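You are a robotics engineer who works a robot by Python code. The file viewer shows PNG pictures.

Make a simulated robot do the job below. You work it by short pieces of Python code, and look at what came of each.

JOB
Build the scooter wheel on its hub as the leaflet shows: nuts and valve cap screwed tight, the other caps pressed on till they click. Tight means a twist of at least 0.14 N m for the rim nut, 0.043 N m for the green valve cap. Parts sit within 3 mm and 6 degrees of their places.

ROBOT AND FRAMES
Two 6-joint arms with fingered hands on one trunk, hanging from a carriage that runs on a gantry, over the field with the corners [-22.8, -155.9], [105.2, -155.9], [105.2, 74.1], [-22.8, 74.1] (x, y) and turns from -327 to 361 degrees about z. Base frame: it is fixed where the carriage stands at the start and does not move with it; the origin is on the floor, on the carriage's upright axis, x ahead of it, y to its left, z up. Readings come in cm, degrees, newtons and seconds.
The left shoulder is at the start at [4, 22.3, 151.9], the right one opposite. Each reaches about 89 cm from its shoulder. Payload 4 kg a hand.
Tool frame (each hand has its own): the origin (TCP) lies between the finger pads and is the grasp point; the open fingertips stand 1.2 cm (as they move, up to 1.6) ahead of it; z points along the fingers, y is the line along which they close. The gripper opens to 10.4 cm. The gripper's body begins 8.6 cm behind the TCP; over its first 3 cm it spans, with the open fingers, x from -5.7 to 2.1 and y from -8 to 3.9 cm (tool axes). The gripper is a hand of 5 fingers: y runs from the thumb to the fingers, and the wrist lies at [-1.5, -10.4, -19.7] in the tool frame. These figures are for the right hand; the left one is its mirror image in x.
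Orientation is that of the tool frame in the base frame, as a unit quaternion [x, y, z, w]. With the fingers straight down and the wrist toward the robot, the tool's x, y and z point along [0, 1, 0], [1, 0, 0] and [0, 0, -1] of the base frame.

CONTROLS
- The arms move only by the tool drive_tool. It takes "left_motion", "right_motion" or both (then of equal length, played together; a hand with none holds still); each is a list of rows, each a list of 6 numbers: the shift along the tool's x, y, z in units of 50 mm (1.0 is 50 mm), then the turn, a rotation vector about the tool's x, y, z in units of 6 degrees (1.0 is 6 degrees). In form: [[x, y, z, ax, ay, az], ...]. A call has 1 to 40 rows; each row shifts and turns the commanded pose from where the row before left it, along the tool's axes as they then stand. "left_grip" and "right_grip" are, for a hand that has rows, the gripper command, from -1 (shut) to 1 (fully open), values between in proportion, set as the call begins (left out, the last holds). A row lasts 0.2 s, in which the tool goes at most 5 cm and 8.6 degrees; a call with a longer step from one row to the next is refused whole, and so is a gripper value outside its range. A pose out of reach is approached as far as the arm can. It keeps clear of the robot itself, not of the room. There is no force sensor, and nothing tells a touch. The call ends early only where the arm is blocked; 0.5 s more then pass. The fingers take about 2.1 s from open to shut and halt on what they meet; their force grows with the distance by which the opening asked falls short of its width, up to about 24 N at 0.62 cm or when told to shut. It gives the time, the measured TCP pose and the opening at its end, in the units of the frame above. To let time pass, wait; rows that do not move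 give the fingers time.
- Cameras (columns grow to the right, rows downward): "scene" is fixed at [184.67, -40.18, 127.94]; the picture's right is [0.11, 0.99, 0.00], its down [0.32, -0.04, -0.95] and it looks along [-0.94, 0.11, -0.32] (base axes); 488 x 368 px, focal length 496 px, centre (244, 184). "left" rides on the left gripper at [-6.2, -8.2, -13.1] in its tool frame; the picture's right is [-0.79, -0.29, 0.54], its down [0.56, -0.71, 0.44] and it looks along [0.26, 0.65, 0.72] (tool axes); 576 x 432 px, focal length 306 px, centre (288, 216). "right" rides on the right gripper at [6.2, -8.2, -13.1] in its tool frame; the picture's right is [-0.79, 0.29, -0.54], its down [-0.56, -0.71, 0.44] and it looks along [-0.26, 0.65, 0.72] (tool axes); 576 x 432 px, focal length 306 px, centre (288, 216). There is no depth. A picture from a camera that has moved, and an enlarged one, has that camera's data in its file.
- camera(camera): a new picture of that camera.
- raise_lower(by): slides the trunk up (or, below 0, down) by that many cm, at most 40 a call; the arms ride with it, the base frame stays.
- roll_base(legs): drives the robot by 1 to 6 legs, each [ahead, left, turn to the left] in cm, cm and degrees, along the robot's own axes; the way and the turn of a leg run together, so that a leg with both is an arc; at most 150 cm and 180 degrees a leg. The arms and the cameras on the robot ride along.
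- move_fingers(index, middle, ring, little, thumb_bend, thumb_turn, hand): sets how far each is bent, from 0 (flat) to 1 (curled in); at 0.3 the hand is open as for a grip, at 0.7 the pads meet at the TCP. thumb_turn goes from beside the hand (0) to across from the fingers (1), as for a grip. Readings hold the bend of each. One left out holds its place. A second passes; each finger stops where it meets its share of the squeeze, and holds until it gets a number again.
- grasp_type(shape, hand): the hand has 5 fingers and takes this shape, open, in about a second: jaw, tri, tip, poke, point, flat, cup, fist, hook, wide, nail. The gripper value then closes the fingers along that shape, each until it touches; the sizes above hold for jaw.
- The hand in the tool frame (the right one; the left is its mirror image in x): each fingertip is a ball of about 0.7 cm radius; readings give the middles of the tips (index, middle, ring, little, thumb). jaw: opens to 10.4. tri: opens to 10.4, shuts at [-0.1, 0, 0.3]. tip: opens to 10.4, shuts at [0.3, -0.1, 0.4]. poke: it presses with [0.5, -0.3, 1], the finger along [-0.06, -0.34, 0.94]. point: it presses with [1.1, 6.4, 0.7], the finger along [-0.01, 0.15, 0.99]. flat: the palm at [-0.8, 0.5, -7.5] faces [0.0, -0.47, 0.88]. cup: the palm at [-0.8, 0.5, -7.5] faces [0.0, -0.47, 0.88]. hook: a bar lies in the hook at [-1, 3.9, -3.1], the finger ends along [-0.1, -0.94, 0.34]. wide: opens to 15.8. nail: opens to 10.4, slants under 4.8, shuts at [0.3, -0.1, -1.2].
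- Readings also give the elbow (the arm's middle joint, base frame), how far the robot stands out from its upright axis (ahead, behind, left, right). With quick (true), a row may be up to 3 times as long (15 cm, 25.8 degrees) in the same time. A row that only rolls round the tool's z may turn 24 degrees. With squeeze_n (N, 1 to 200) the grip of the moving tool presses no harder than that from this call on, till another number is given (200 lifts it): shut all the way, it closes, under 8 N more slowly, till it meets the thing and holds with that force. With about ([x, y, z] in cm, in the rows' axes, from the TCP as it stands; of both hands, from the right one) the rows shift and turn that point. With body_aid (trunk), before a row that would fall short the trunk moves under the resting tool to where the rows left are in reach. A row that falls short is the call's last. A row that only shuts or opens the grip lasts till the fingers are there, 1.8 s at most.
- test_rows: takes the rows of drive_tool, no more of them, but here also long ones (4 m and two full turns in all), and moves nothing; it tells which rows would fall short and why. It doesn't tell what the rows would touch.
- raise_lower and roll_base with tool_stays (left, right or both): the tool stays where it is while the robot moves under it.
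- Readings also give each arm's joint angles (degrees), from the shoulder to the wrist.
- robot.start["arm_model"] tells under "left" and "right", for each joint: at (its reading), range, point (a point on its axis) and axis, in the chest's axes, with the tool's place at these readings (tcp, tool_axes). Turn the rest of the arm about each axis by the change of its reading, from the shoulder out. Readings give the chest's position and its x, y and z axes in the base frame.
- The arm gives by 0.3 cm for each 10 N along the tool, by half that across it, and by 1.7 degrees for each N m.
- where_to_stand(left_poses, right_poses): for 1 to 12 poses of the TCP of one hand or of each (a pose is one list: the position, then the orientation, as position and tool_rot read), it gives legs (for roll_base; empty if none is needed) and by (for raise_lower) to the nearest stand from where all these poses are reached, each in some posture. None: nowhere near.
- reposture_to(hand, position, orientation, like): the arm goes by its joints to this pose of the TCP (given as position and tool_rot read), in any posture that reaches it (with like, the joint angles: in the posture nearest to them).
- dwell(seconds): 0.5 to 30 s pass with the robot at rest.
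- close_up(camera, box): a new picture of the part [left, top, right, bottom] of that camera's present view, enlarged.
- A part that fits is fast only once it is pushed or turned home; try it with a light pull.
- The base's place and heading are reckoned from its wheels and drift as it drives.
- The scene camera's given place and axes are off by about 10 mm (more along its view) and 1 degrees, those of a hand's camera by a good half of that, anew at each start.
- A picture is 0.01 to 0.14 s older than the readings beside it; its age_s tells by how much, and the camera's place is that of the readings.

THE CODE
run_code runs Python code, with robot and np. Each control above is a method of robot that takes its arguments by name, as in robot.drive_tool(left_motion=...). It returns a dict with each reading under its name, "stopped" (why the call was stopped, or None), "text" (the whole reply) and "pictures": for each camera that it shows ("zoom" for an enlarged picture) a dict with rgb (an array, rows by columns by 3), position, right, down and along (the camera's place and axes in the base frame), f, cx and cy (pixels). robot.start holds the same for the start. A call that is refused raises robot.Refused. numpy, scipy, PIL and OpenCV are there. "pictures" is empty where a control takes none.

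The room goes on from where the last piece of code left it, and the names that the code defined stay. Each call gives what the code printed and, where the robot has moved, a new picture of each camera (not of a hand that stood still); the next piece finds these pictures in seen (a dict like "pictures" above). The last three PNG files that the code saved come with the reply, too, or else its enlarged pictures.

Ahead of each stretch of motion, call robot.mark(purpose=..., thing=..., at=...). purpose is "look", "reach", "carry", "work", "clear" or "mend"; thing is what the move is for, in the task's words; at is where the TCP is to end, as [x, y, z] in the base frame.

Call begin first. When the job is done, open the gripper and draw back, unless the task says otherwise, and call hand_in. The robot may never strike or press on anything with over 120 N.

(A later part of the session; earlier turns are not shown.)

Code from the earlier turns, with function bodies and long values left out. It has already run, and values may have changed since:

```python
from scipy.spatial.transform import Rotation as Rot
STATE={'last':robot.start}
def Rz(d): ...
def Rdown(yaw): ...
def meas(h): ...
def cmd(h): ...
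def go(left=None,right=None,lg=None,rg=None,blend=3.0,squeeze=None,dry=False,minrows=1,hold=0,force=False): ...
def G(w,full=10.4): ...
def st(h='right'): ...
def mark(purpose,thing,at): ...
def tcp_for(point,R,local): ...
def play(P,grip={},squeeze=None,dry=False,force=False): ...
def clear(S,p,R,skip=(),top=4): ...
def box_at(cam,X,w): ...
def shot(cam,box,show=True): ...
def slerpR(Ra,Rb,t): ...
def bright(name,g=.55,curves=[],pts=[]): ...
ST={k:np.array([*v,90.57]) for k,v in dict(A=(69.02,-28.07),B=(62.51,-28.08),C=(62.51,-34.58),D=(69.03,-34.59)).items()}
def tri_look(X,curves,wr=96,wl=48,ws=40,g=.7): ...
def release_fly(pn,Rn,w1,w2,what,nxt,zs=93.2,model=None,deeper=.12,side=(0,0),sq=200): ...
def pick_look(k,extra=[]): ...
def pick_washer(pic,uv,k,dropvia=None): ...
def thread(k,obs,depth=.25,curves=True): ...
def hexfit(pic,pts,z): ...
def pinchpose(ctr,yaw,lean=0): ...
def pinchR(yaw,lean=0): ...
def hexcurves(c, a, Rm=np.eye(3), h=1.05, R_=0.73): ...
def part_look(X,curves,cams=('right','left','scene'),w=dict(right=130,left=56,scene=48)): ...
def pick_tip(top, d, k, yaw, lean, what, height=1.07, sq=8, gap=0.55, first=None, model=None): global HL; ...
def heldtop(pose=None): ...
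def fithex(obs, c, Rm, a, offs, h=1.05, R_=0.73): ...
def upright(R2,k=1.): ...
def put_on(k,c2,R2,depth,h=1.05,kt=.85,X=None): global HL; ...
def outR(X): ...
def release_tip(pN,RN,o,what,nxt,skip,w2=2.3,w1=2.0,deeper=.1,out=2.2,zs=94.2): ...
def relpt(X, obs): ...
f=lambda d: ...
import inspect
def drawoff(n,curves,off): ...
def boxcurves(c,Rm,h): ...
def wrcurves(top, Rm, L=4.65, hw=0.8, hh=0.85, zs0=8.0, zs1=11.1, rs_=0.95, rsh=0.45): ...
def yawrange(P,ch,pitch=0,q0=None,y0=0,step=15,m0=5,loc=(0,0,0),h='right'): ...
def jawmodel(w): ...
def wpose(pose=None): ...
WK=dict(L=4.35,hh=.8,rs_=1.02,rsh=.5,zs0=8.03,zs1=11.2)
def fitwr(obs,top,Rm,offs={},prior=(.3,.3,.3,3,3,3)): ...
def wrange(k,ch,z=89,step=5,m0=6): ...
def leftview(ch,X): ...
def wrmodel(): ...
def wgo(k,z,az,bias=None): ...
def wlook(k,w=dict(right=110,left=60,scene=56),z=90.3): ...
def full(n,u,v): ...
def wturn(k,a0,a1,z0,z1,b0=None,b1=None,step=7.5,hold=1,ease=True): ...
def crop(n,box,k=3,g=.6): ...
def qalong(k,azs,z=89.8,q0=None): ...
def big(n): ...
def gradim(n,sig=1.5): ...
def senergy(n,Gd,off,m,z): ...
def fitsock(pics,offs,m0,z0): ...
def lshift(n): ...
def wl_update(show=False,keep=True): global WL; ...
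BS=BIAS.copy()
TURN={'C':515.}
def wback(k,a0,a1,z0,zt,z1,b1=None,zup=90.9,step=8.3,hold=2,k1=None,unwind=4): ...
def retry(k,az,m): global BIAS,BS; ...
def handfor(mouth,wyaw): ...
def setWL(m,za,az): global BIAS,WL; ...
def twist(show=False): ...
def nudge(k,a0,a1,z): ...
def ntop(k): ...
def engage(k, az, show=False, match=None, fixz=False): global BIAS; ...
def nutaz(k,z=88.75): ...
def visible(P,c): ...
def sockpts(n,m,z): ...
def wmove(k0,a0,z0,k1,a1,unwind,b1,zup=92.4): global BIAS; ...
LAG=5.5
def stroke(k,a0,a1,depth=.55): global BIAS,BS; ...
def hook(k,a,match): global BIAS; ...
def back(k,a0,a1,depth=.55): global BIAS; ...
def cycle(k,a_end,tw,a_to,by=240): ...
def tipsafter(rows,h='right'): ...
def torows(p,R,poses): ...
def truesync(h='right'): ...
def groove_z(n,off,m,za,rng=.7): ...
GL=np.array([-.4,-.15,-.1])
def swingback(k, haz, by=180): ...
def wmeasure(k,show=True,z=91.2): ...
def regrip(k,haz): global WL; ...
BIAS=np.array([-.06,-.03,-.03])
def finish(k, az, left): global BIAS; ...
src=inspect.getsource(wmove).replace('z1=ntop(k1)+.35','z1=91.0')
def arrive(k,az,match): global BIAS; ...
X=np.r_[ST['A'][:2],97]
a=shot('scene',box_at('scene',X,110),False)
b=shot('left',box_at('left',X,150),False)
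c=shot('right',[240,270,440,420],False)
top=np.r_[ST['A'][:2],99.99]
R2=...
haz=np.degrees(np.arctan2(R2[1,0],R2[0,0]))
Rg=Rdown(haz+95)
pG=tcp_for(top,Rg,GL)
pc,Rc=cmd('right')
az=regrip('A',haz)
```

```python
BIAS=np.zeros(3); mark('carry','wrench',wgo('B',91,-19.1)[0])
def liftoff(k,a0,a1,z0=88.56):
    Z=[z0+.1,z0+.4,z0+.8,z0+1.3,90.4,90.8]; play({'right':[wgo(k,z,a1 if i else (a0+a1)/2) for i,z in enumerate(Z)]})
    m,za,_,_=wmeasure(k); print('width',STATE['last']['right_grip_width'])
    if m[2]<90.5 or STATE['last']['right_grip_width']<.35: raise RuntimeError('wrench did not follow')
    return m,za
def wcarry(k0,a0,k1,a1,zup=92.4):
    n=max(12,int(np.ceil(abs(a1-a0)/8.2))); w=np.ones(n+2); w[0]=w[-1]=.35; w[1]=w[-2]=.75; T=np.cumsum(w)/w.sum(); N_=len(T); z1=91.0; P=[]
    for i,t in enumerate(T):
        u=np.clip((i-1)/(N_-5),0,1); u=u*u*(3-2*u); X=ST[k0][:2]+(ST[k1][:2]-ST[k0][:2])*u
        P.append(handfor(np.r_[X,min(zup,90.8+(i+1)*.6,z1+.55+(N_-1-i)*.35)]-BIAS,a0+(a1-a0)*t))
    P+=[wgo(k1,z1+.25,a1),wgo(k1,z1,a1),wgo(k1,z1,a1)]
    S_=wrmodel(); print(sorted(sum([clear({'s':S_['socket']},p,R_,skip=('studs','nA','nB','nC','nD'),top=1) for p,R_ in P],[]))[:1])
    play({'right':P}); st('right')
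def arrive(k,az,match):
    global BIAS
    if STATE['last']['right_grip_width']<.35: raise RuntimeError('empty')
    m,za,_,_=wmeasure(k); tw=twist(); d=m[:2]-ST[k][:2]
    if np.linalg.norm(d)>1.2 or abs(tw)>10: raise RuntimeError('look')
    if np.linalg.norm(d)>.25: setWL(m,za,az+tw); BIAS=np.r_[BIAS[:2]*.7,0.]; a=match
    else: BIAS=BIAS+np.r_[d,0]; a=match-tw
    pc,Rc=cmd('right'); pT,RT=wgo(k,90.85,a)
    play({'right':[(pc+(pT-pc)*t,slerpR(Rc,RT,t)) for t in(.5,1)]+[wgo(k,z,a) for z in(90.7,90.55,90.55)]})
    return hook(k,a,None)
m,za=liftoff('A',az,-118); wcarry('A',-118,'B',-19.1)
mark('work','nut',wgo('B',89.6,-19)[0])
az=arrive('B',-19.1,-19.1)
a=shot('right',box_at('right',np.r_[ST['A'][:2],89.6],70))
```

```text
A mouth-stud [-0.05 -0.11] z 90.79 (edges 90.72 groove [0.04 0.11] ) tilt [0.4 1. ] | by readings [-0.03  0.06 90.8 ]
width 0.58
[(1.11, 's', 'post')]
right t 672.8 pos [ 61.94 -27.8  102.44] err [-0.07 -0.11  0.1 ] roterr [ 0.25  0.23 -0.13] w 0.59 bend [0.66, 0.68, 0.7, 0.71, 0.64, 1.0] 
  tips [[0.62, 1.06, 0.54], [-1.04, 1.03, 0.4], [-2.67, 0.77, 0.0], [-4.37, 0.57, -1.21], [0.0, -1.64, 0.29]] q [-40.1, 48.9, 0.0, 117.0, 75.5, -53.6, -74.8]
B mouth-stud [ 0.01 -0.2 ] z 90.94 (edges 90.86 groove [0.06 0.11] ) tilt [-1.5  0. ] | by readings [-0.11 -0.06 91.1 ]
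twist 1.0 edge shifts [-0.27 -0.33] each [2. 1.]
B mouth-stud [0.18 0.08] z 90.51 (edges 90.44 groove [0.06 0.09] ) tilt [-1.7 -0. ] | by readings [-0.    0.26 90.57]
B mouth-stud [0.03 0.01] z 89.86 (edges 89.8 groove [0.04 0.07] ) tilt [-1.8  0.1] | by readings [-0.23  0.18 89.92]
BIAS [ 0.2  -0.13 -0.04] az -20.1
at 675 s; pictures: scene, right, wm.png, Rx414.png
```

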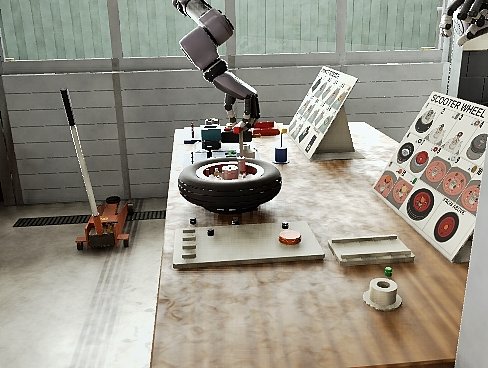

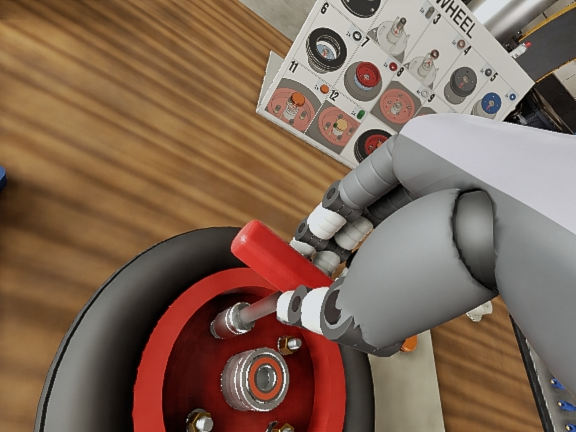

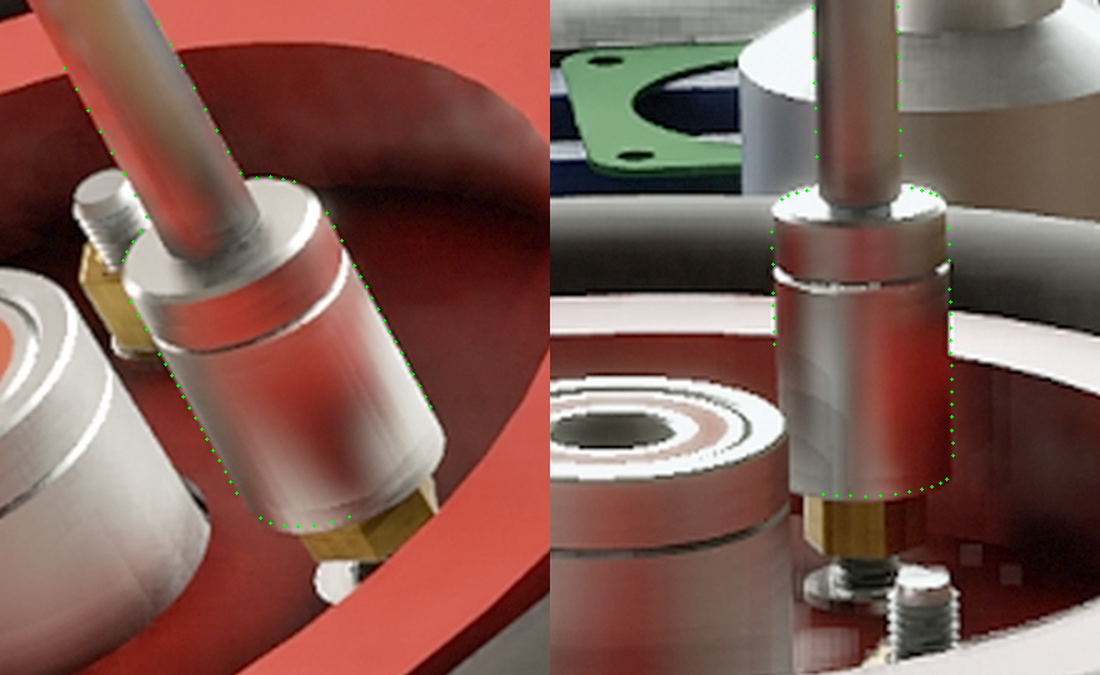

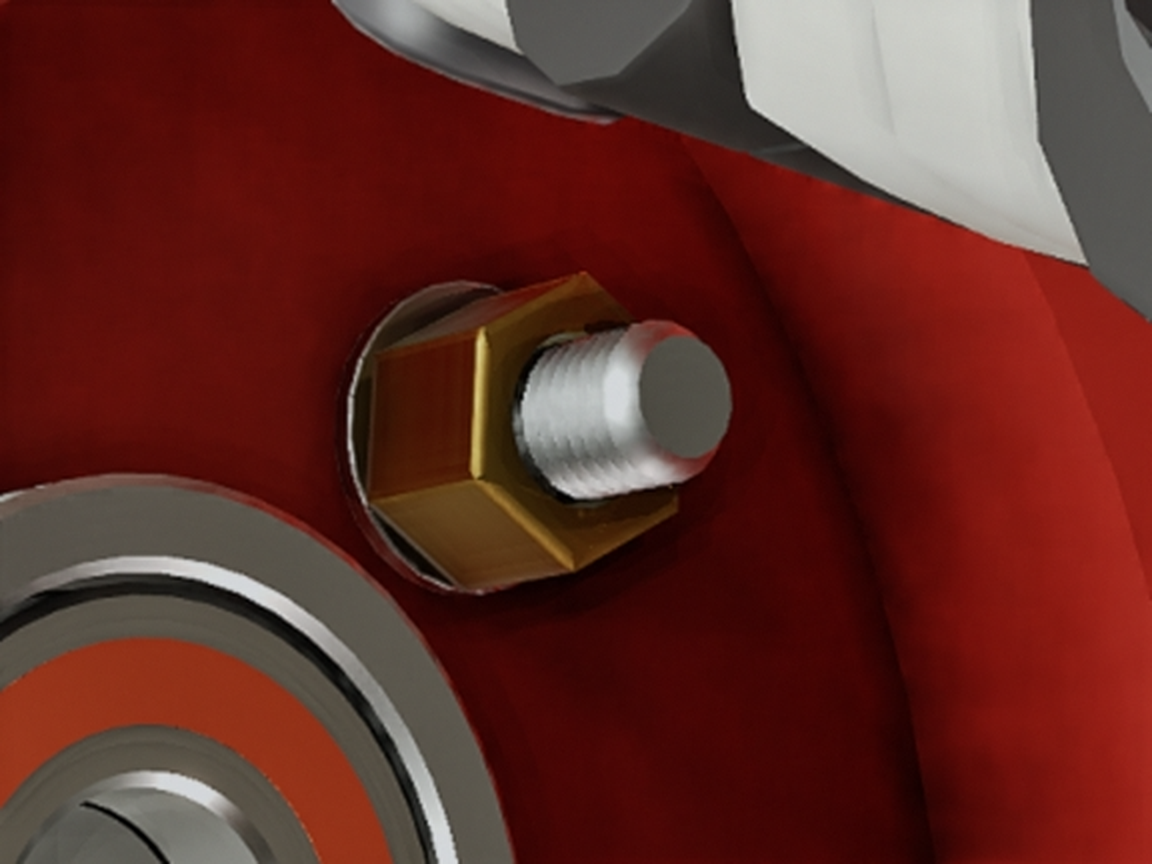

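```python
c_,a_=hexfit('Rx414',[(584,272),(484,327),(476,480),(574,571),(679,511),(686,357)],89.6)
def hook(k,a,match):
    global BIAS
    ok,a2,m=engage(k,a,True,match=match,fixz=True)
    if not ok:
        zt=ntop(k); b0=BIAS.copy(); BIAS=BIAS+np.r_[m[:2]-ST[k][:2],0]*.7; print('again')
        play({'right':[wgo(k,zt+.15,a2,b0),wgo(k,zt+.3,a2),wgo(k,zt+.3,a2)]})
        ok,a2,m=engage(k,a2,True)
        if not ok: raise RuntimeError('not engaged')
    return refit(k,a2)
_wm=wmeasure
def wmeasure(k,show=True,z=91.2):
    global LASTM
    LASTM=_wm(k,show,z); return LASTM
def refit(k,a):
    global BIAS
    m,za=LASTM[:2]
    if np.degrees(np.linalg.norm(za[:2]))>1.2 or np.linalg.norm(BIAS[:2])>.22 or abs(BIAS[2])>.15:
        a=a+twist(); setWL(m,za,a); BIAS=BIAS*[.7,.7,.5]
    return a
def cycle(k,a_end,tw,a_to,by=240):
    match=a_end+tw+4.5+by
    back(k,a_end,match-tw)
    if STATE['last']['right_grip_width']<.35: raise RuntimeError('empty')
    a=hook(k,match-tw,match)
    return stroke(k,a,a_to)
wmeasure('B'); az=refit('B',az); BE=np.zeros(3)
tw=stroke('B',az,-222)
for i in range(2): tw=cycle('B',-222,tw,-222)
```

```text
Rx414 centre [ 68.98 -28.08  89.6 ] R [0.75 0.75 0.76 0.76 0.76 0.79] corner az -25.3 flat normal 4.7
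B mouth-stud [0.03 0.01] z 89.86 (edges 89.8 groove [0.04 0.07] ) tilt [-1.8  0.1] | by readings [-0.23  0.18 89.92]
twist 1.5 edge shifts [-0.22 -0.3 ] each [2.5 1.5]
WL [-0.51 -0.42  0.14] [-0.7  -0.29 11.42] BIAS [-0.04  0.05  0.08]
stroke B 197.9 lag [-0.12 -0.1  -0.11] err [-0.09 -0.03  0.01] tips y [1.06, 1.03, 0.81, 0.54, -1.61] twist 0.0 edge shifts [0.24 0.11] each [0. 0.]
right t 688.5 pos [ 61.9  -27.9  101.87] err [0.02 0.09 0.01] roterr [ 0.11 -0.19 -0.12] w 0.62 bend [0.66, 0.68, 0.69, 0.7, 0.64, 1.0] 
  tips [[0.62, 1.06, 0.54], [-1.04, 1.03, 0.4], [-2.73, 0.94, -0.09], [-4.4, 0.91, -1.17], [-0.06, -1.63, 0.22]] q [-23.7, 36.1, 0.0, 110.9, 67.7, -94.4, -105.7]
B mouth-stud [-0.07 -0.08] z 90.43 (edges 90.37 groove [0.06 0.07] ) tilt [-0.4 -0. ] | by readings [ 0.08  0.07 90.45]
twist 0.5 edge shifts [ 0.   -0.13] each [1.5 0.5]
B mouth-stud [ 0.02 -0.03] z 89.72 (edges 89.66 groove [0.04 0.08] ) tilt [-0.2  0.1] | by readings [-0.02  0.06 89.76]
BIAS [-0.09 -0.05 -0.01] az 22.0
stroke B 436.4 lag [ 0.02 -0.03 -0.  ] err [-0.06  0.09  0.07] tips y [1.06, 1.03, 0.83, 0.71, -1.55] twist 1.5 edge shifts [0.15 0.05] each [1.5 2. ]
right t 704.2 pos [ 61.99 -27.94 101.91] err [ 0.04 -0.03  0.08] roterr [-0.11 -0.25  0.1 ] w 0.65 bend [0.66, 0.68, 0.68, 0.71, 0.64, 1.0] 
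  tips [[0.62, 1.06, 0.54], [-1.04, 1.07, 0.43], [-2.72, 1.02, 0.07], [-4.57, 0.71, -1.31], [0.08, -1.55, 0.34]] q [-23.6, 35.8, 0.0, 111.1, 67.1, -94.8, -105.7]
B mouth-stud [-0.1  -0.25] z 90.42 (edges 90.33 groove [0.07 0.11] ) tilt [0.1 1.2] | by readings [ 0.19 -0.01 90.49]
twist 1.0 edge shifts [ 0.  -0.1] each [1.5 1. ]
B mouth-stud [ 0.02 -0.02] z 89.59 (edges 89.53 groove [0.04 0.09] ) tilt [-0.   1.3] | by readings [ 0.2   0.19 89.66]
BIAS [-0.19 -0.3   0.01] az 23.0
twist 1.0 edge shifts [ 0.03 -0.1 ] each [1.5 1. ]
WL [-0.37 -0.34  0.21] [-0.44 -0.39 11.49] BIAS [ 0.01 -0.11  0.02]
stroke B 676.9 lag [-0.13  0.07  0.23] err [-0.1  -0.05 -0.02] tips y [1.06, 0.98, 0.89, 0.71, -1.55] twist 1.0 edge shifts [ 0.12 -0.01] each [0.5 1. ]
at 713 s; pictures: scene, right, wm.png
```

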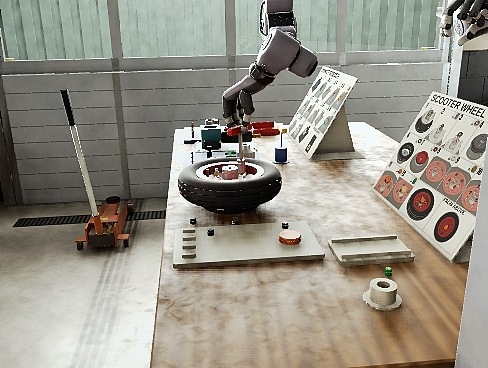

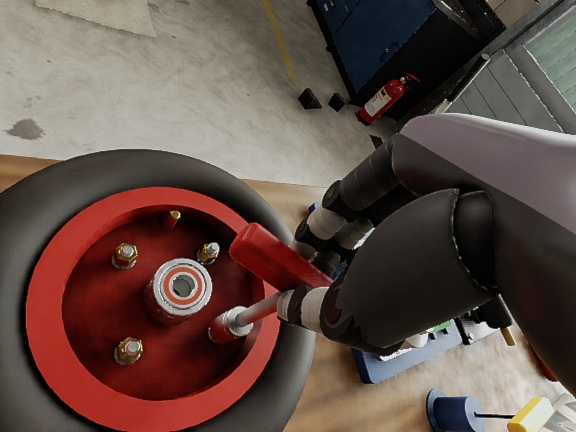

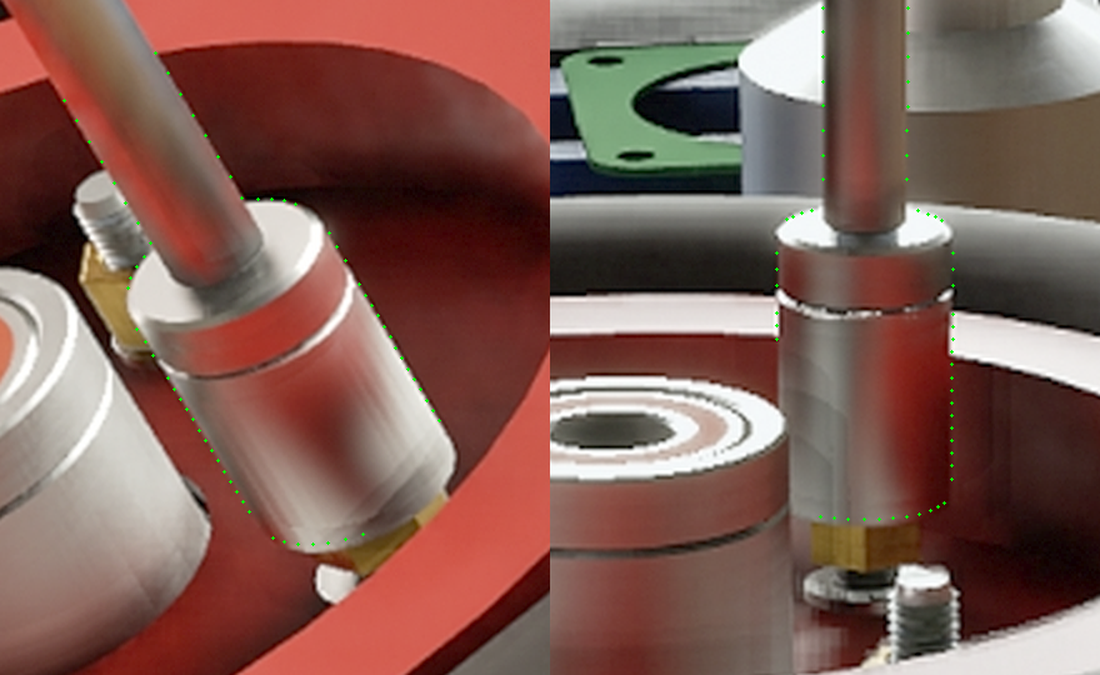

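```python
tw=cycle('B',-222,tw,-222)
def stroke(k,a0,a1,depth=.55,zend=None):
    global BIAS,BS
    b0=BIAS.copy(); BS=b0.copy(); be=np.r_[BE[:2],b0[2]]; zA=ntop(k)-depth; TURN[k]+=abs(a1-a0)-LAG; z1=zend or ntop(k)-depth
    n=int(np.ceil(abs(a1-a0)/8.2)); w=np.ones(n+2); w[0]=w[-1]=.4; T=np.cumsum(w)/w.sum(); f=abs(a1-a0)/245
    P=[wgo(k,zA,a0,b0)]+[wgo(k,zA+(z1-zA)*t,a0+(a1-a0)*t,b0+(be-b0)*t*f) for t in T]
    play({'right':P+[P[-1]]}); BIAS=b0+(be-b0)*f; p,R_=meas('right'); q,S_=cmd('right'); r=STATE['last']
    print('stroke',k,TURN[k],'lag',np.degrees(Rot.from_matrix(R_@S_.T).as_rotvec()).round(2),'err',(p-q).round(2),'tips y',[t[1] for t in r['right_fingertips']],end=' '); return twist()
def cycle(k,a_end,tw,a_to,by=240,zend=None):
    match=a_end+tw+4.5+by
    back(k,a_end,match-tw)
    if STATE['last']['right_grip_width']<.35: raise RuntimeError('empty')
    a=hook(k,match-tw,match)
    return stroke(k,a,a_to,zend=zend)
tw=cycle('B',-222,tw,-226,zend=88.72)
m,za,_,_=wmeasure('B')
```

```text
right t 720.4 pos [ 61.89 -27.9  101.88] err [-0.11 -0.02  0.08] roterr [-0.12 -0.07 -0.03] w 0.65 bend [0.66, 0.68, 0.69, 0.71, 0.64, 1.0] 
  tips [[0.62, 1.06, 0.54], [-0.98, 1.07, 0.34], [-2.65, 0.89, -0.04], [-4.57, 0.71, -1.31], [0.08, -1.55, 0.34]] q [-23.8, 36.6, 0.0, 110.7, 69.0, -93.4, -105.5]
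B mouth-stud [-0.05  0.02] z 90.35 (edges 90.27 groove [0.06 0.09] ) tilt [0.2 0.1] | by readings [-0.11  0.03 90.39]
twist 0.0 edge shifts [ 0.03 -0.07] each [0.5 0. ]
B mouth-stud [ 0.08 -0.15] z 89.94 (edges 89.88 groove [0.05 0.07] ) tilt [0.4 0.4] | by readings [ 0.21  0.04 89.9 ]
BIAS [-0.04 -0.06  0.05] az 23.5
again
B mouth-stud [-0.   -0.06] z 90.11 (edges 90.04 groove [0.04 0.1 ] ) tilt [0.2 0. ] | by readings [-0.11  0.02 90.18]
B mouth-stud [-0.14  0.07] z 89.94 (edges 89.87 groove [0.05 0.09] ) tilt [0.7 0. ] | by readings [-0.02  0.11 89.91]
BIAS [ 0.02 -0.22  0.05] az 23.5
Traceback (most recent call last):
  File "code327", line 1, in <module>
    tw=cycle('B',-222,tw,-222)
  File "code326", line 25, in cycle
    a=hook(k,match-tw,match)
  File "code326", line 9, in hook
    if not ok: raise RuntimeError('not engaged')
               ^^^^^^^^^^^^^^^^^^^^^^^^^^^^^^^^^
RuntimeError: not engaged
at 724 s; pictures: scene, right, wm.png
```

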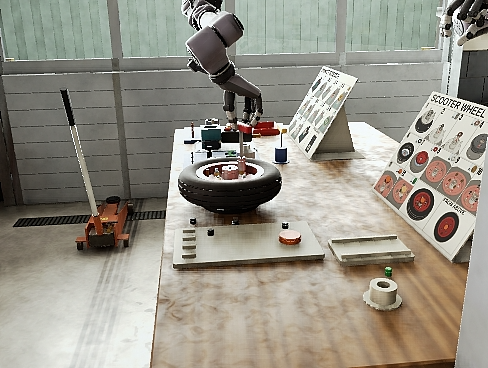

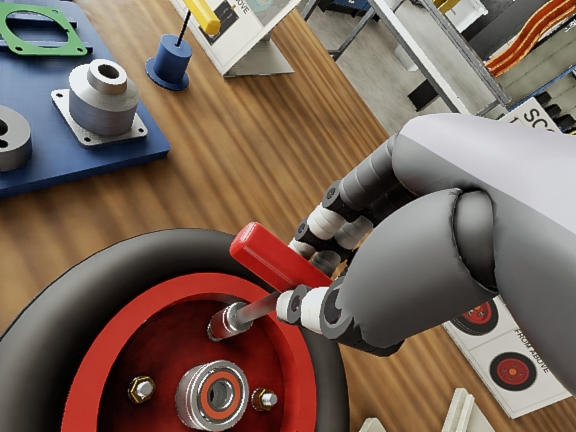

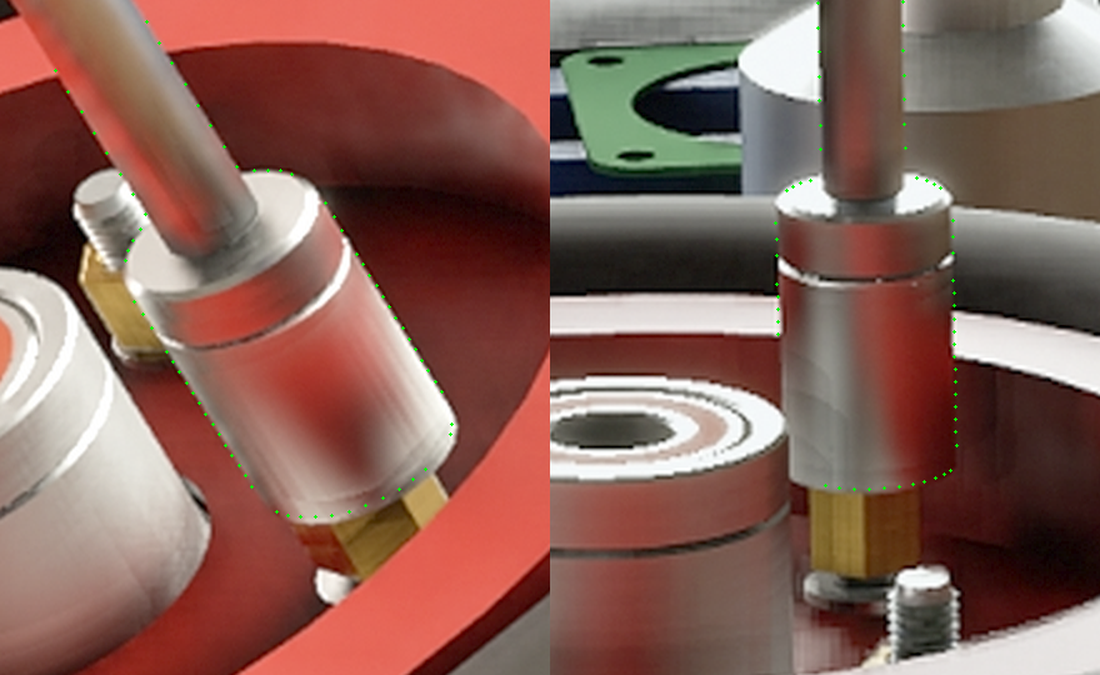

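```python
def seat(k,a,m,lifted=False):
    # centre close above the nut, then go in
    global BIAS
    zt=ntop(k)+.05; d=m[:2]-ST[k][:2]; b0=BIAS.copy(); BIAS=BIAS+np.r_[d,0]*.8
    P=([] if lifted else [wgo(k,zt+.1,a,b0),wgo(k,zt+.3,a)])+[wgo(k,zt+.25,a),wgo(k,zt+.15,a),wgo(k,zt+.15,a)]
    play({'right':P})
    for i in range(3):
        m=wmeasure(k)[0]; d=m[:2]-ST[k][:2]; BIAS=BIAS+np.r_[d,0]*.85
        if np.linalg.norm(d)<.08 or i==2: break
        play({'right':[wgo(k,zt+.13,a)]*2})
    play({'right':[wgo(k,z,a) for z in(zt+.05,zt-.1,zt-.33,zt-.33)]}); m=wmeasure(k)[0]
    return m[2]<zt-.13,m
ok,m=seat('B',23.5,LASTM[0]); print(ok,BIAS)
```

```text
B mouth-stud [0.05 0.07] z 89.97 (edges 89.89 groove [0.06 0.1 ] ) tilt [0.3 0.2] | by readings [ 0.09  0.19 90.04]
B mouth-stud [ 0.05 -0.05] z 89.94 (edges 89.87 groove [0.06 0.09] ) tilt [0.3 0.2] | by readings [ 0.02  0.09 90.11]
B mouth-stud [ 0.01 -0.03] z 89.51 (edges 89.45 groove [0.04 0.08] ) tilt [0.2 0.4] | by readings [ 0.03  0.07 89.6 ]
True [-0.01 -0.15  0.05]
at 726 s; pictures: scene, right, wm.png
```

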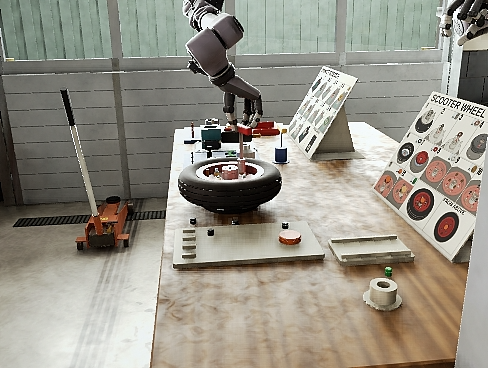

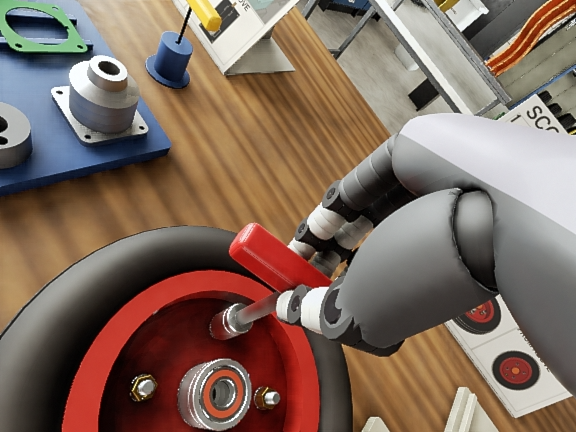

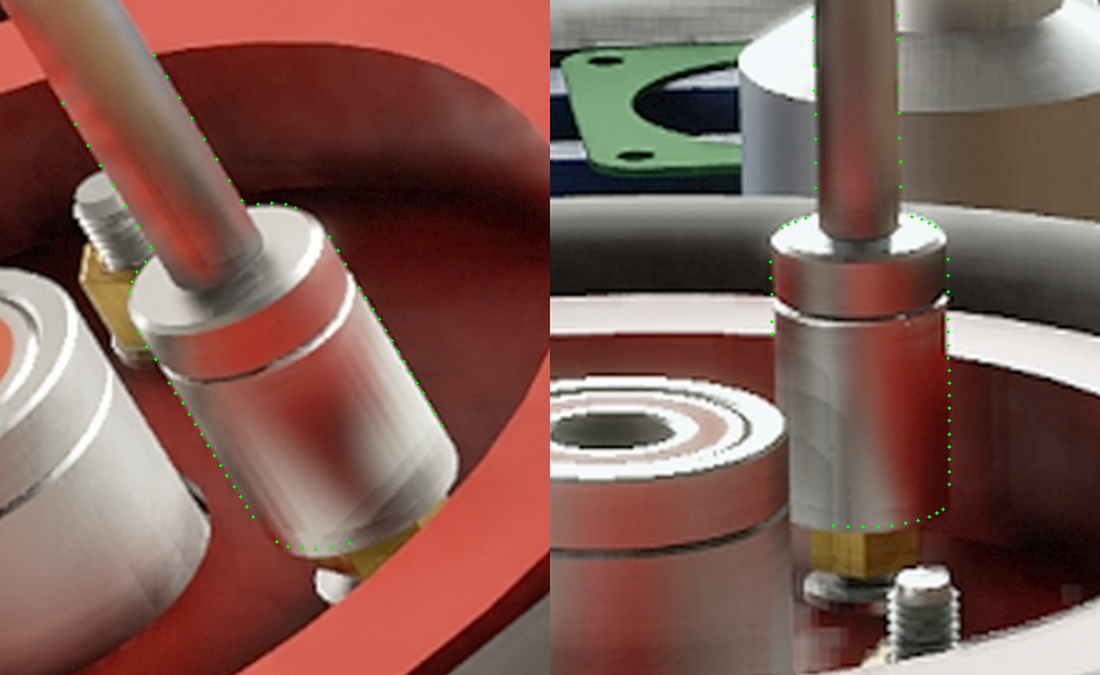

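```python
def hook(k,a,match):
    global BIAS
    m=wmeasure(k)[0]
    if np.linalg.norm(m[:2]-ST[k][:2])>.55: raise RuntimeError('far off')
    if match is not None: a=match-twist()
    ok,m=seat(k,a,m,True)
    if not ok: print('again'); ok,m=seat(k,a,m)
    if not ok: raise RuntimeError('not engaged')
    return refit(k,a)
def stroke(k,a0,a1,depth=.55,zend=None):
    global BIAS,BS
    b0=BIAS.copy(); BS=b0.copy(); be=np.r_[BE[:2],b0[2]]; zA=ntop(k)-depth; TURN[k]+=abs(a1-a0)-LAG; z1=zend or ntop(k)-depth
    n=int(np.ceil(abs(a1-a0)/8.2)); w=np.ones(n+2); w[0]=w[-1]=.4; T=np.cumsum(w)/w.sum(); f=abs(a1-a0)/245
    P=[wgo(k,zA,a0,b0)]+[wgo(k,zA+(z1-zA)*t,a0+(a1-a0)*t,b0+(be-b0)*t*f) for t in T]
    play({'right':P+[P[-1]]}); BIAS=b0+(be-b0)*f; p,R_=meas('right'); q,S_=cmd('right'); r=STATE['last']
    print('stroke',k,TURN[k],'lag',np.degrees(Rot.from_matrix(R_@S_.T).as_rotvec()).round(2),'err',(p-q).round(2),'tips y',[t[1] for t in r['right_fingertips']],end=' '); return twist()
def cycle(k,a_end,tw,a_to,by=240,zend=None):
    match=a_end+tw+4.5+by
    back(k,a_end,match-tw)
    if STATE['last']['right_grip_width']<.35: raise RuntimeError('empty')
    a=hook(k,match-tw,match)
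    return stroke(k,a,a_to,zend=zend)
BIAS[2]=0; tw=stroke('B',23.5,-222)
tw=cycle('B',-222,tw,-226,zend=88.75)
m,za,_,_=wmeasure('B')
```

```text
stroke B 916.9 lag [ 0.02  0.14 -0.39] err [-0.1  -0.01  0.05] tips y [0.95, 1.07, 0.89, 0.71, -1.66] twist 1.0 edge shifts [-0.03 -0.15] each [0.5 1.5]
right t 740.5 pos [ 62.   -27.83 101.82] err [-0.02 -0.03  0.1 ] roterr [-0.06  0.18  0.11] w 0.68 bend [0.67, 0.68, 0.69, 0.71, 0.64, 1.0] 
  tips [[0.63, 0.97, 0.43], [-0.98, 1.07, 0.34], [-2.65, 0.89, -0.04], [-4.57, 0.71, -1.31], [0.02, -1.66, 0.25]] q [-23.4, 36.4, 0.0, 110.3, 69.0, -93.9, -105.6]
B mouth-stud [-0.1  -0.04] z 90.26 (edges 90.17 groove [0.07 0.1 ] ) tilt [0.8 0.2] | by readings [-0.05  0.11 90.33]
twist 0.5 edge shifts [-0.15 -0.25] each [1.  0.5]
B mouth-stud [-0.04 -0.05] z 89.91 (edges 89.84 groove [0.05 0.09] ) tilt [0.9 0.2] | by readings [ 0.03 -0.05 90.09]
B mouth-stud [ 0.02 -0.  ] z 89.5 (edges 89.45 groove [0.03 0.06] ) tilt [0.6 0.9] | by readings [-0.07  0.31 89.56]
twist 0.5 edge shifts [-0.13 -0.24] each [1. 0.]
WL [-0.47 -0.59  0.27] [-0.38 -0.7  11.55] BIAS [-0.2   0.09  0.06]
stroke B 1160.9 lag [ 0.3  -0.16  0.25] err [-0.   -0.02  0.12] tips y [0.98, 1.07, 0.89, 0.71, -1.66] twist 0.5 edge shifts [0.36 0.24] each [0.  0.5]
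B mouth-stud [ 0.04 -0.  ] z 88.74 (edges 88.75 groove [-0.03  0.02] ) tilt [-0.9 -1.7] | by readings [ 0.03  0.04 88.84]
at 749 s; pictures: scene, right, wm.png
```

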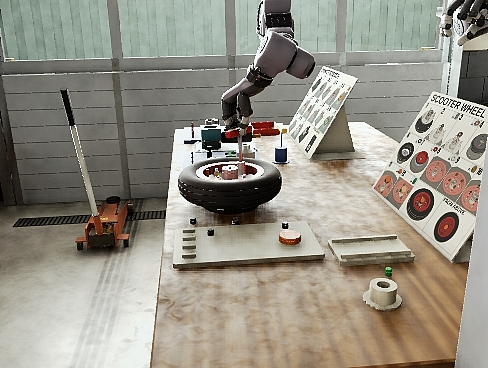

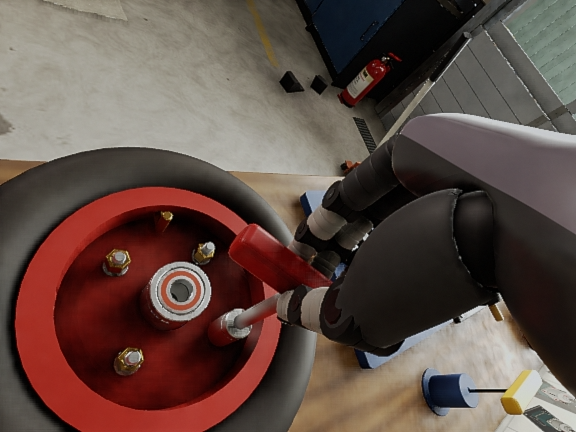

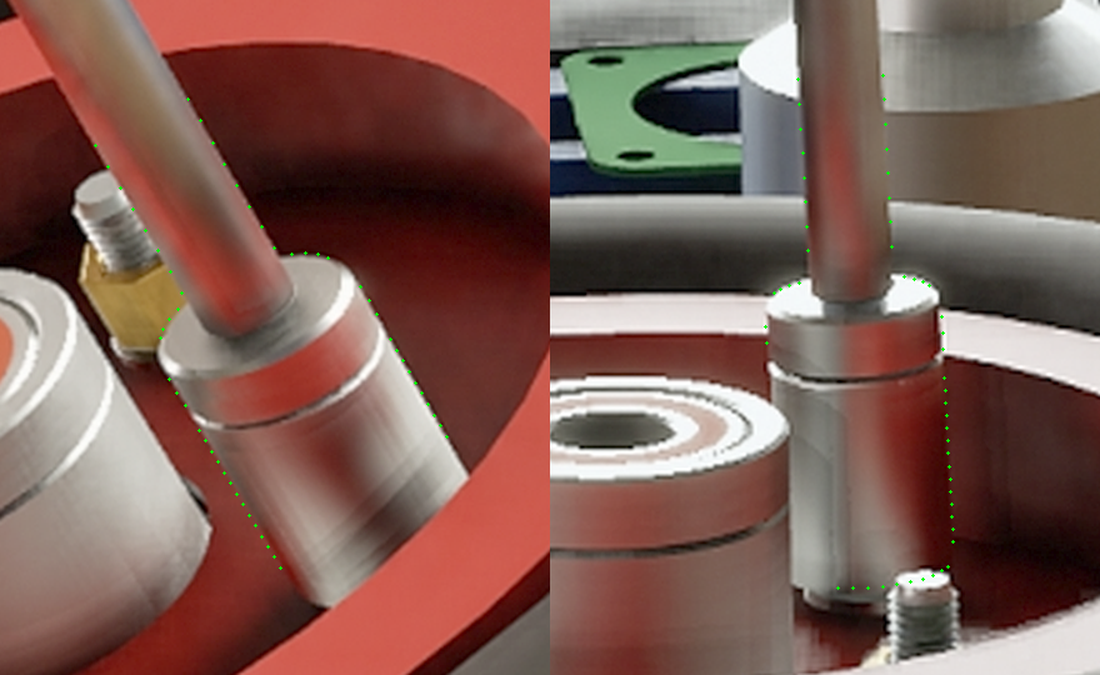

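```python
play({'right':[wgo('B',88.6,-224)]})
haz=-226+tw+1; swingback('B',haz); haz+=180
def standlook(k,haz):
    X=np.r_[ST[k][:2],97]; a=shot('scene',box_at('scene',X,110),False); c=shot('right',[190,215,410,380],False)
    for n in(a,c): bright(n,.7,wrcurves(np.r_[ST[k][:2],99.99],Rz(haz),**{**WK,'zs0':8.15,'zs1':11.43}))
standlook('B',haz)
```

```text
right t 757.9 pos [ 62.09 -27.78 102.39] err [-0.19 -0.06 -0.  ] roterr [ 0.07 -0.15  0.07] w 4.56 bend [0.53, 0.53, 0.52, 0.52, 0.53, 1.0] 
  tips [[0.82, 2.88, 0.38], [-0.92, 3.03, 0.41], [-2.8, 2.98, 0.15], [-5.02, 3.12, -1.21], [0.04, -3.12, 0.31]] q [-48.3, 46.7, 0.0, 120.5, 60.0, -34.8, -45.2]
at 758 s; pictures: scene, right, Sx459.png, Rx460.png
```

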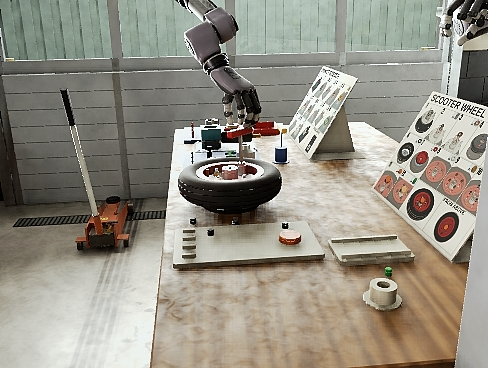

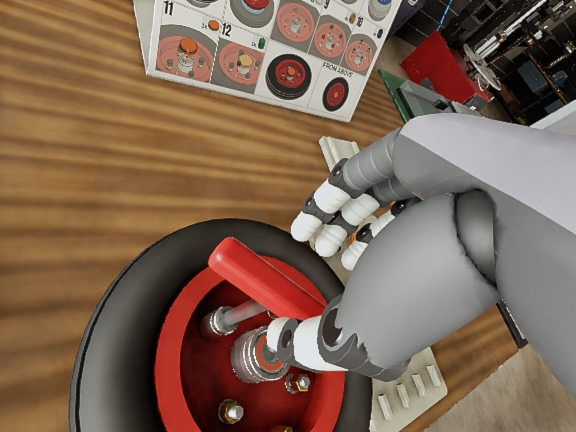

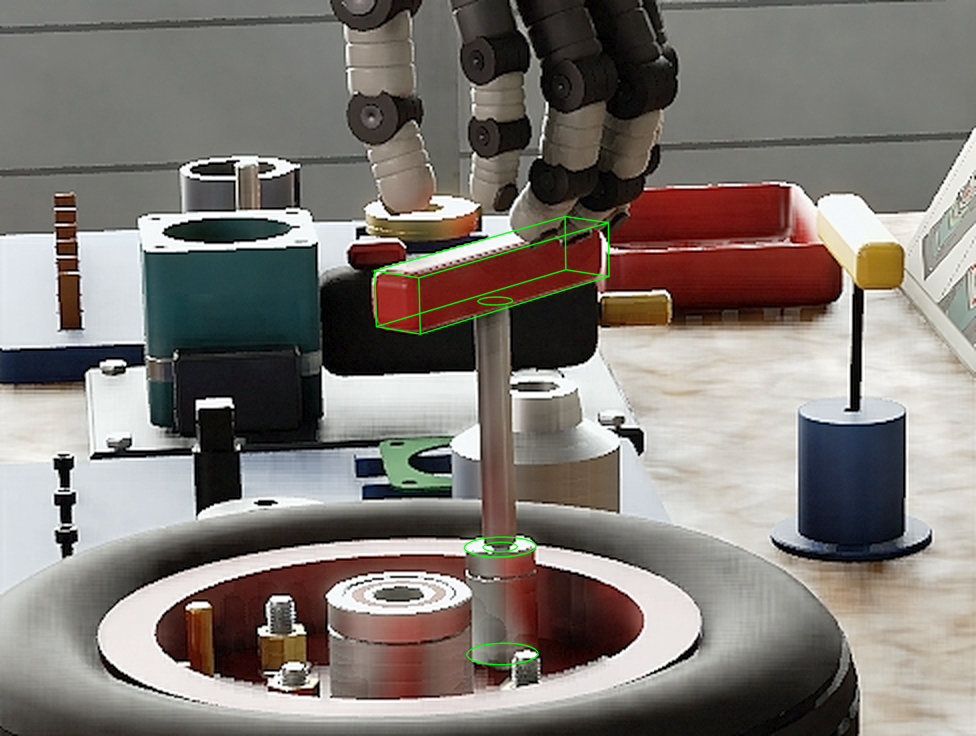

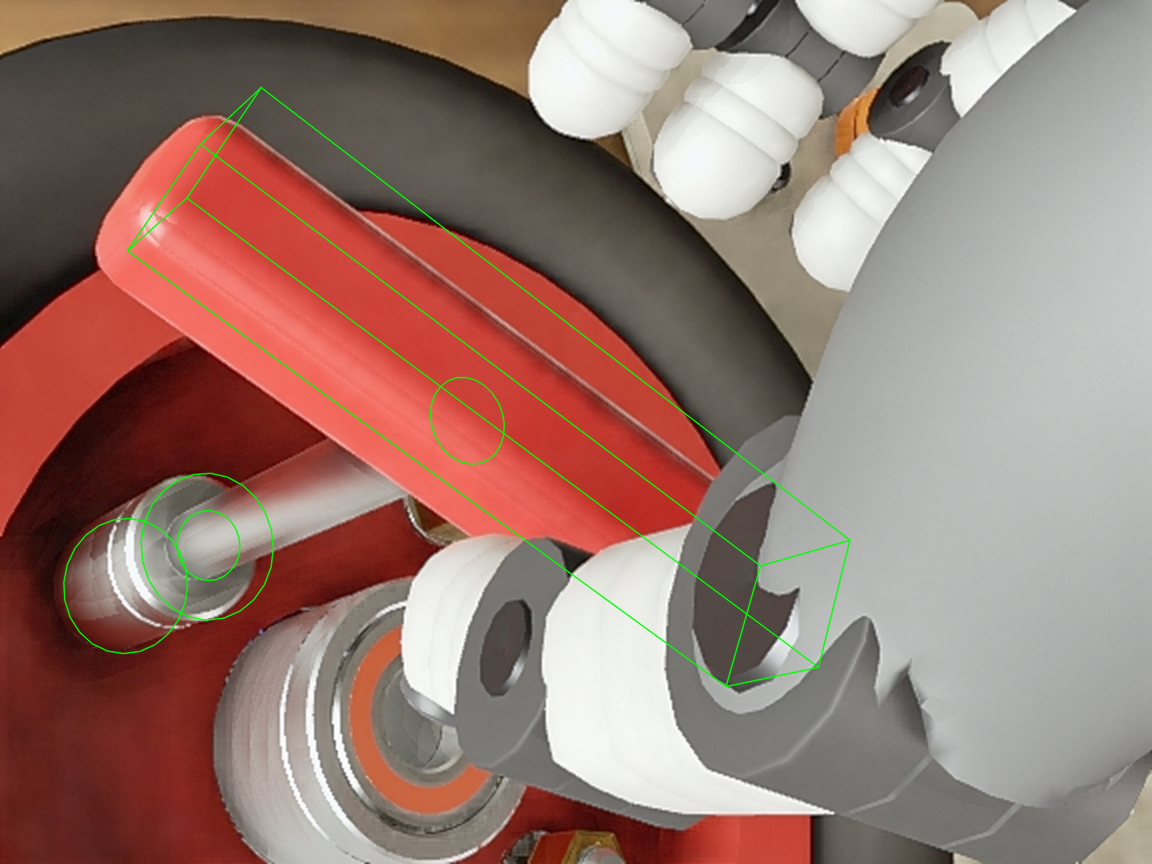

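```python
az=regrip('B',haz)
# the nut stood at -226+tw; what the closing fingers turned is counted with the stroke
TURN['B']+=LAG+((-226+tw+180)-az); BIAS=BIAS*.5
mark('work','nut',wgo('B',89,-140)[0])
tw=stroke('B',az,-224,depth=.7)
match=-224+tw+4.5+240; back('B',-224,match-tw,.7); az=hook('B',match-tw,match); print(TURN,az)
```

```text
right t 761.9 pos [ 62.19 -27.85  99.88] err [-0.09 -0.13 -0.01] roterr [ 0.07 -0.15  0.07] w 1.06 bend [0.66, 0.67, 0.69, 0.7, 0.63, 1.0] 
  tips [[0.67, 1.28, 0.41], [-0.95, 1.1, 0.42], [-2.72, 0.94, 0.04], [-4.51, 0.72, -1.2], [-0.06, -1.57, 0.14]] q [-44.5, 41.3, 0.0, 115.8, 62.0, -38.1, -52.0]
twist -1.5 edge shifts [ 0.03 -0.1 ] each [-1.5 -1.5]
B mouth-stud [ 0.05 -0.02] z 88.58 (edges 88.6 groove [-0.05  0.01] ) tilt [-1.4 -0.1] | by readings [-0.1  -0.16 88.55]
WL [-0.24 -0.16  0.04] [-0.42 -0.   11.32] BIAS [-0.06 -0.12 -0.01]
az -45.92668827112292
stroke B 1339.4 lag [-0.06 -0.22 -0.01] err [-0.09 -0.07  0.02] tips y [1.22, 1.1, 0.91, 0.62, -1.57] twist 0.0 edge shifts [-0.06 -0.16] each [0. 0.]
right t 774.7 pos [ 62.34 -28.05 101.44] err [ 0.09 -0.05  0.02] roterr [ 0.19 -0.   -0.09] w 0.94 bend [0.67, 0.67, 0.69, 0.71, 0.63, 1.0] 
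  tips [[0.72, 1.22, 0.43], [-0.95, 1.1, 0.42], [-2.72, 0.91, 0.02], [-4.47, 0.66, -1.38], [0.06, -1.63, 0.26]] q [-22.7, 35.2, 0.0, 109.6, 67.1, -94.5, -105.6]
B mouth-stud [ 0.13 -0.07] z 90.01 (edges 89.93 groove [0.07 0.09] ) tilt [-0.1 -0.4] | by readings [ 0.12  0.04 90.12]
twist 0.5 edge shifts [-0.19 -0.28] each [1.5 0.5]
B mouth-stud [-0.06 -0.07] z 89.79 (edges 89.73 groove [0.04 0.08] ) tilt [-0.1 -0.2] | by readings [-0.08  0.19 90.  ]
B mouth-stud [-0.06 -0.06] z 89.75 (edges 89.7 groove [0.03 0.07] ) tilt [-0.1 -0.3] | by readings [-0.09  0.19 89.96]
B mouth-stud [-0.03  0.04] z 89.7 (edges 89.65 groove [0.03 0.07] ) tilt [-0.4 -0.3] | by readings [-0.15  0.24 89.83]
B mouth-stud [ 0.04 -0.  ] z 89.27 (edges 89.23 groove [0.02 0.05] ) tilt [-0.1 -0.2] | by readings [ 0.12  0.14 89.45]
{'C': 1472.0, 'A': np.float64(1504.3835888165013), 'B': np.float64(1339.4), 'D': 0.0} 20.0
at 777 s; pictures: scene, right, wm.png
```

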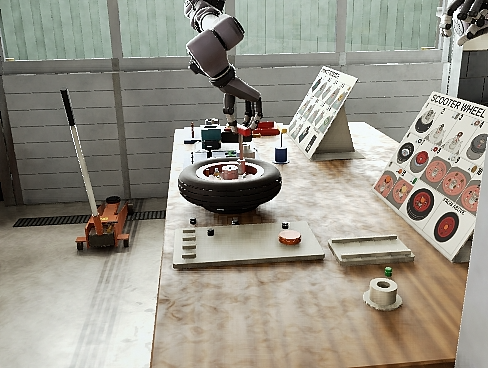

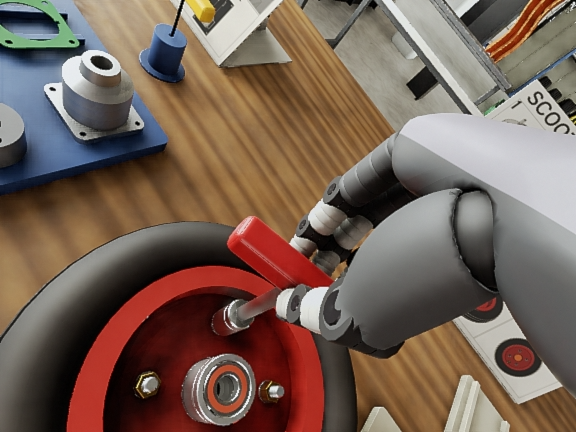

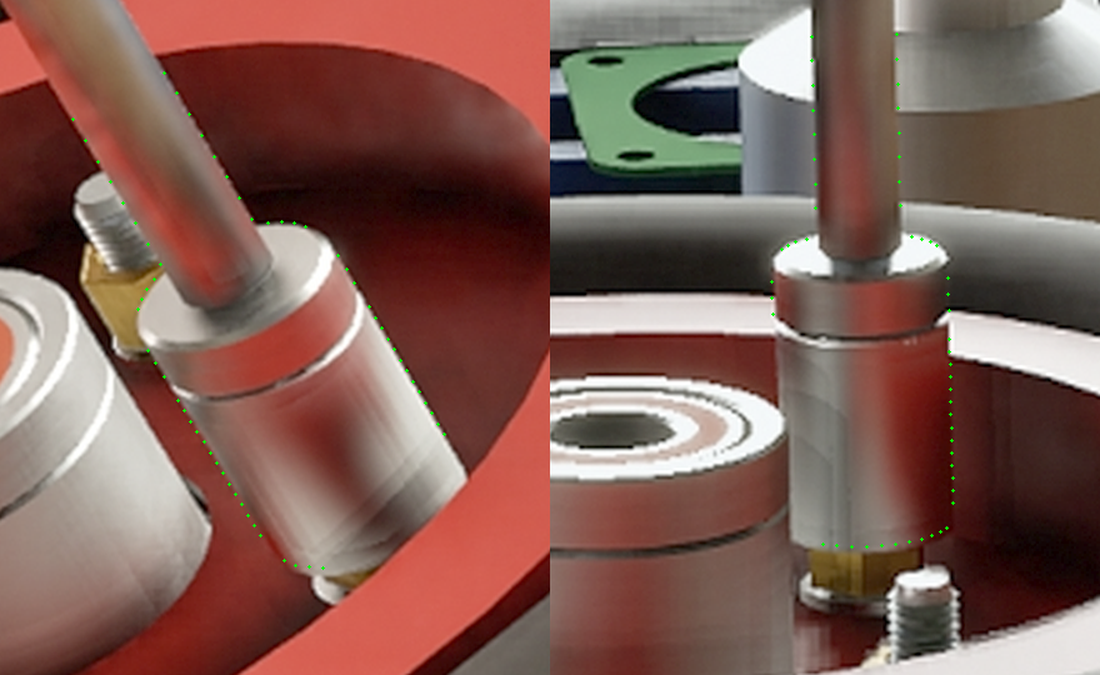

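```python
a0=az; az,tw=finish('B',az,1430-TURN['B']+4.5); TURN['B']+=a0-az-tw-4.5; print(TURN,az,tw)
m,za,_,_=wmeasure('B')
```

```text
B mouth-stud [ 0.05 -0.  ] z 89.27 (edges 89.23 groove [0.02 0.05] ) tilt [-0.1 -0.2] | by readings [ 0.12  0.14 89.45]
twist -1.0 edge shifts [-0.22 -0.3 ] each [ 0. -1.]
WL [-0.08 -0.25  0.22] [-0.3  -0.09 11.5 ] BIAS [ 0.06 -0.06  0.08]
right t 782.2 pos [ 62.7  -28.14 100.56] err [-0.05 -0.11  0.19] roterr [-0.11 -0.17 -0.15] w 0.93 bend [0.67, 0.67, 0.69, 0.71, 0.63, 1.0] 
  tips [[0.61, 1.28, 0.44], [-1.05, 1.1, 0.35], [-2.73, 0.87, -0.01], [-4.47, 0.66, -1.38], [0.05, -1.64, 0.24]] q [-47.0, 16.5, 0.0, 115.3, -4.3, -33.4, 28.0]
twist 1.0 edge shifts [ 0.11 -0.04] each [0.5 1. ]
az -126.1 lag [ 0.12 -0.    0.2 ] err [-0.08  0.01  0.01] tips y [1.12, 1.1, 1.01, 0.67, -1.55] twist 3.5 edge shifts [ 0.11 -0.06] each [3.  3.5]
az -146.1 lag [-0.01  0.28  0.09] err [0.03 0.   0.15] tips y [1.04, 1.1, 1.06, 0.67, -1.7] twist 7.0 edge shifts [ 0.03 -0.12] each [6.5 7. ]
az -166.1 lag [-0.17  0.31  0.51] err [-0.09 -0.11  0.14] tips y [0.94, 1.1, 1.17, 0.73, -1.7] twist 10.0 edge shifts [-0.04 -0.19] each [10.  10.5]
az -182.6 lag [0.01 0.59 0.62] err [ 0.01 -0.16  0.18] tips y [0.72, 1.1, 1.17, 1.07, -1.71] twist 13.5 edge shifts [-0.19 -0.36] each [13.5 14. ]
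az -191.4 lag [-0.21  0.55  1.05] err [ 0.01 -0.15  0.19] tips y [0.72, 1.1, 1.34, 1.19, -1.73] twist 17.5 edge shifts [-0.25 -0.4 ] each [17.5 18.5]
{'C': (21.5, 0.73), 'A': (np.float64(16.5), np.float64(0.74)), 'B': (np.float64(17.5), np.float64(1.05))}
{'C': 1472.0, 'A': np.float64(1504.3835888165013), 'B': np.float64(1528.8), 'D': 0.0} -191.39999999999992 17.5
B mouth-stud [ 0.04 -0.03] z 88.96 (edges 88.91 groove [0.03 0.07] ) tilt [-0.8  0.5] | by readings [-0.12 -0.17 89.06]
at 788 s; pictures: scene, right, wm.png
```

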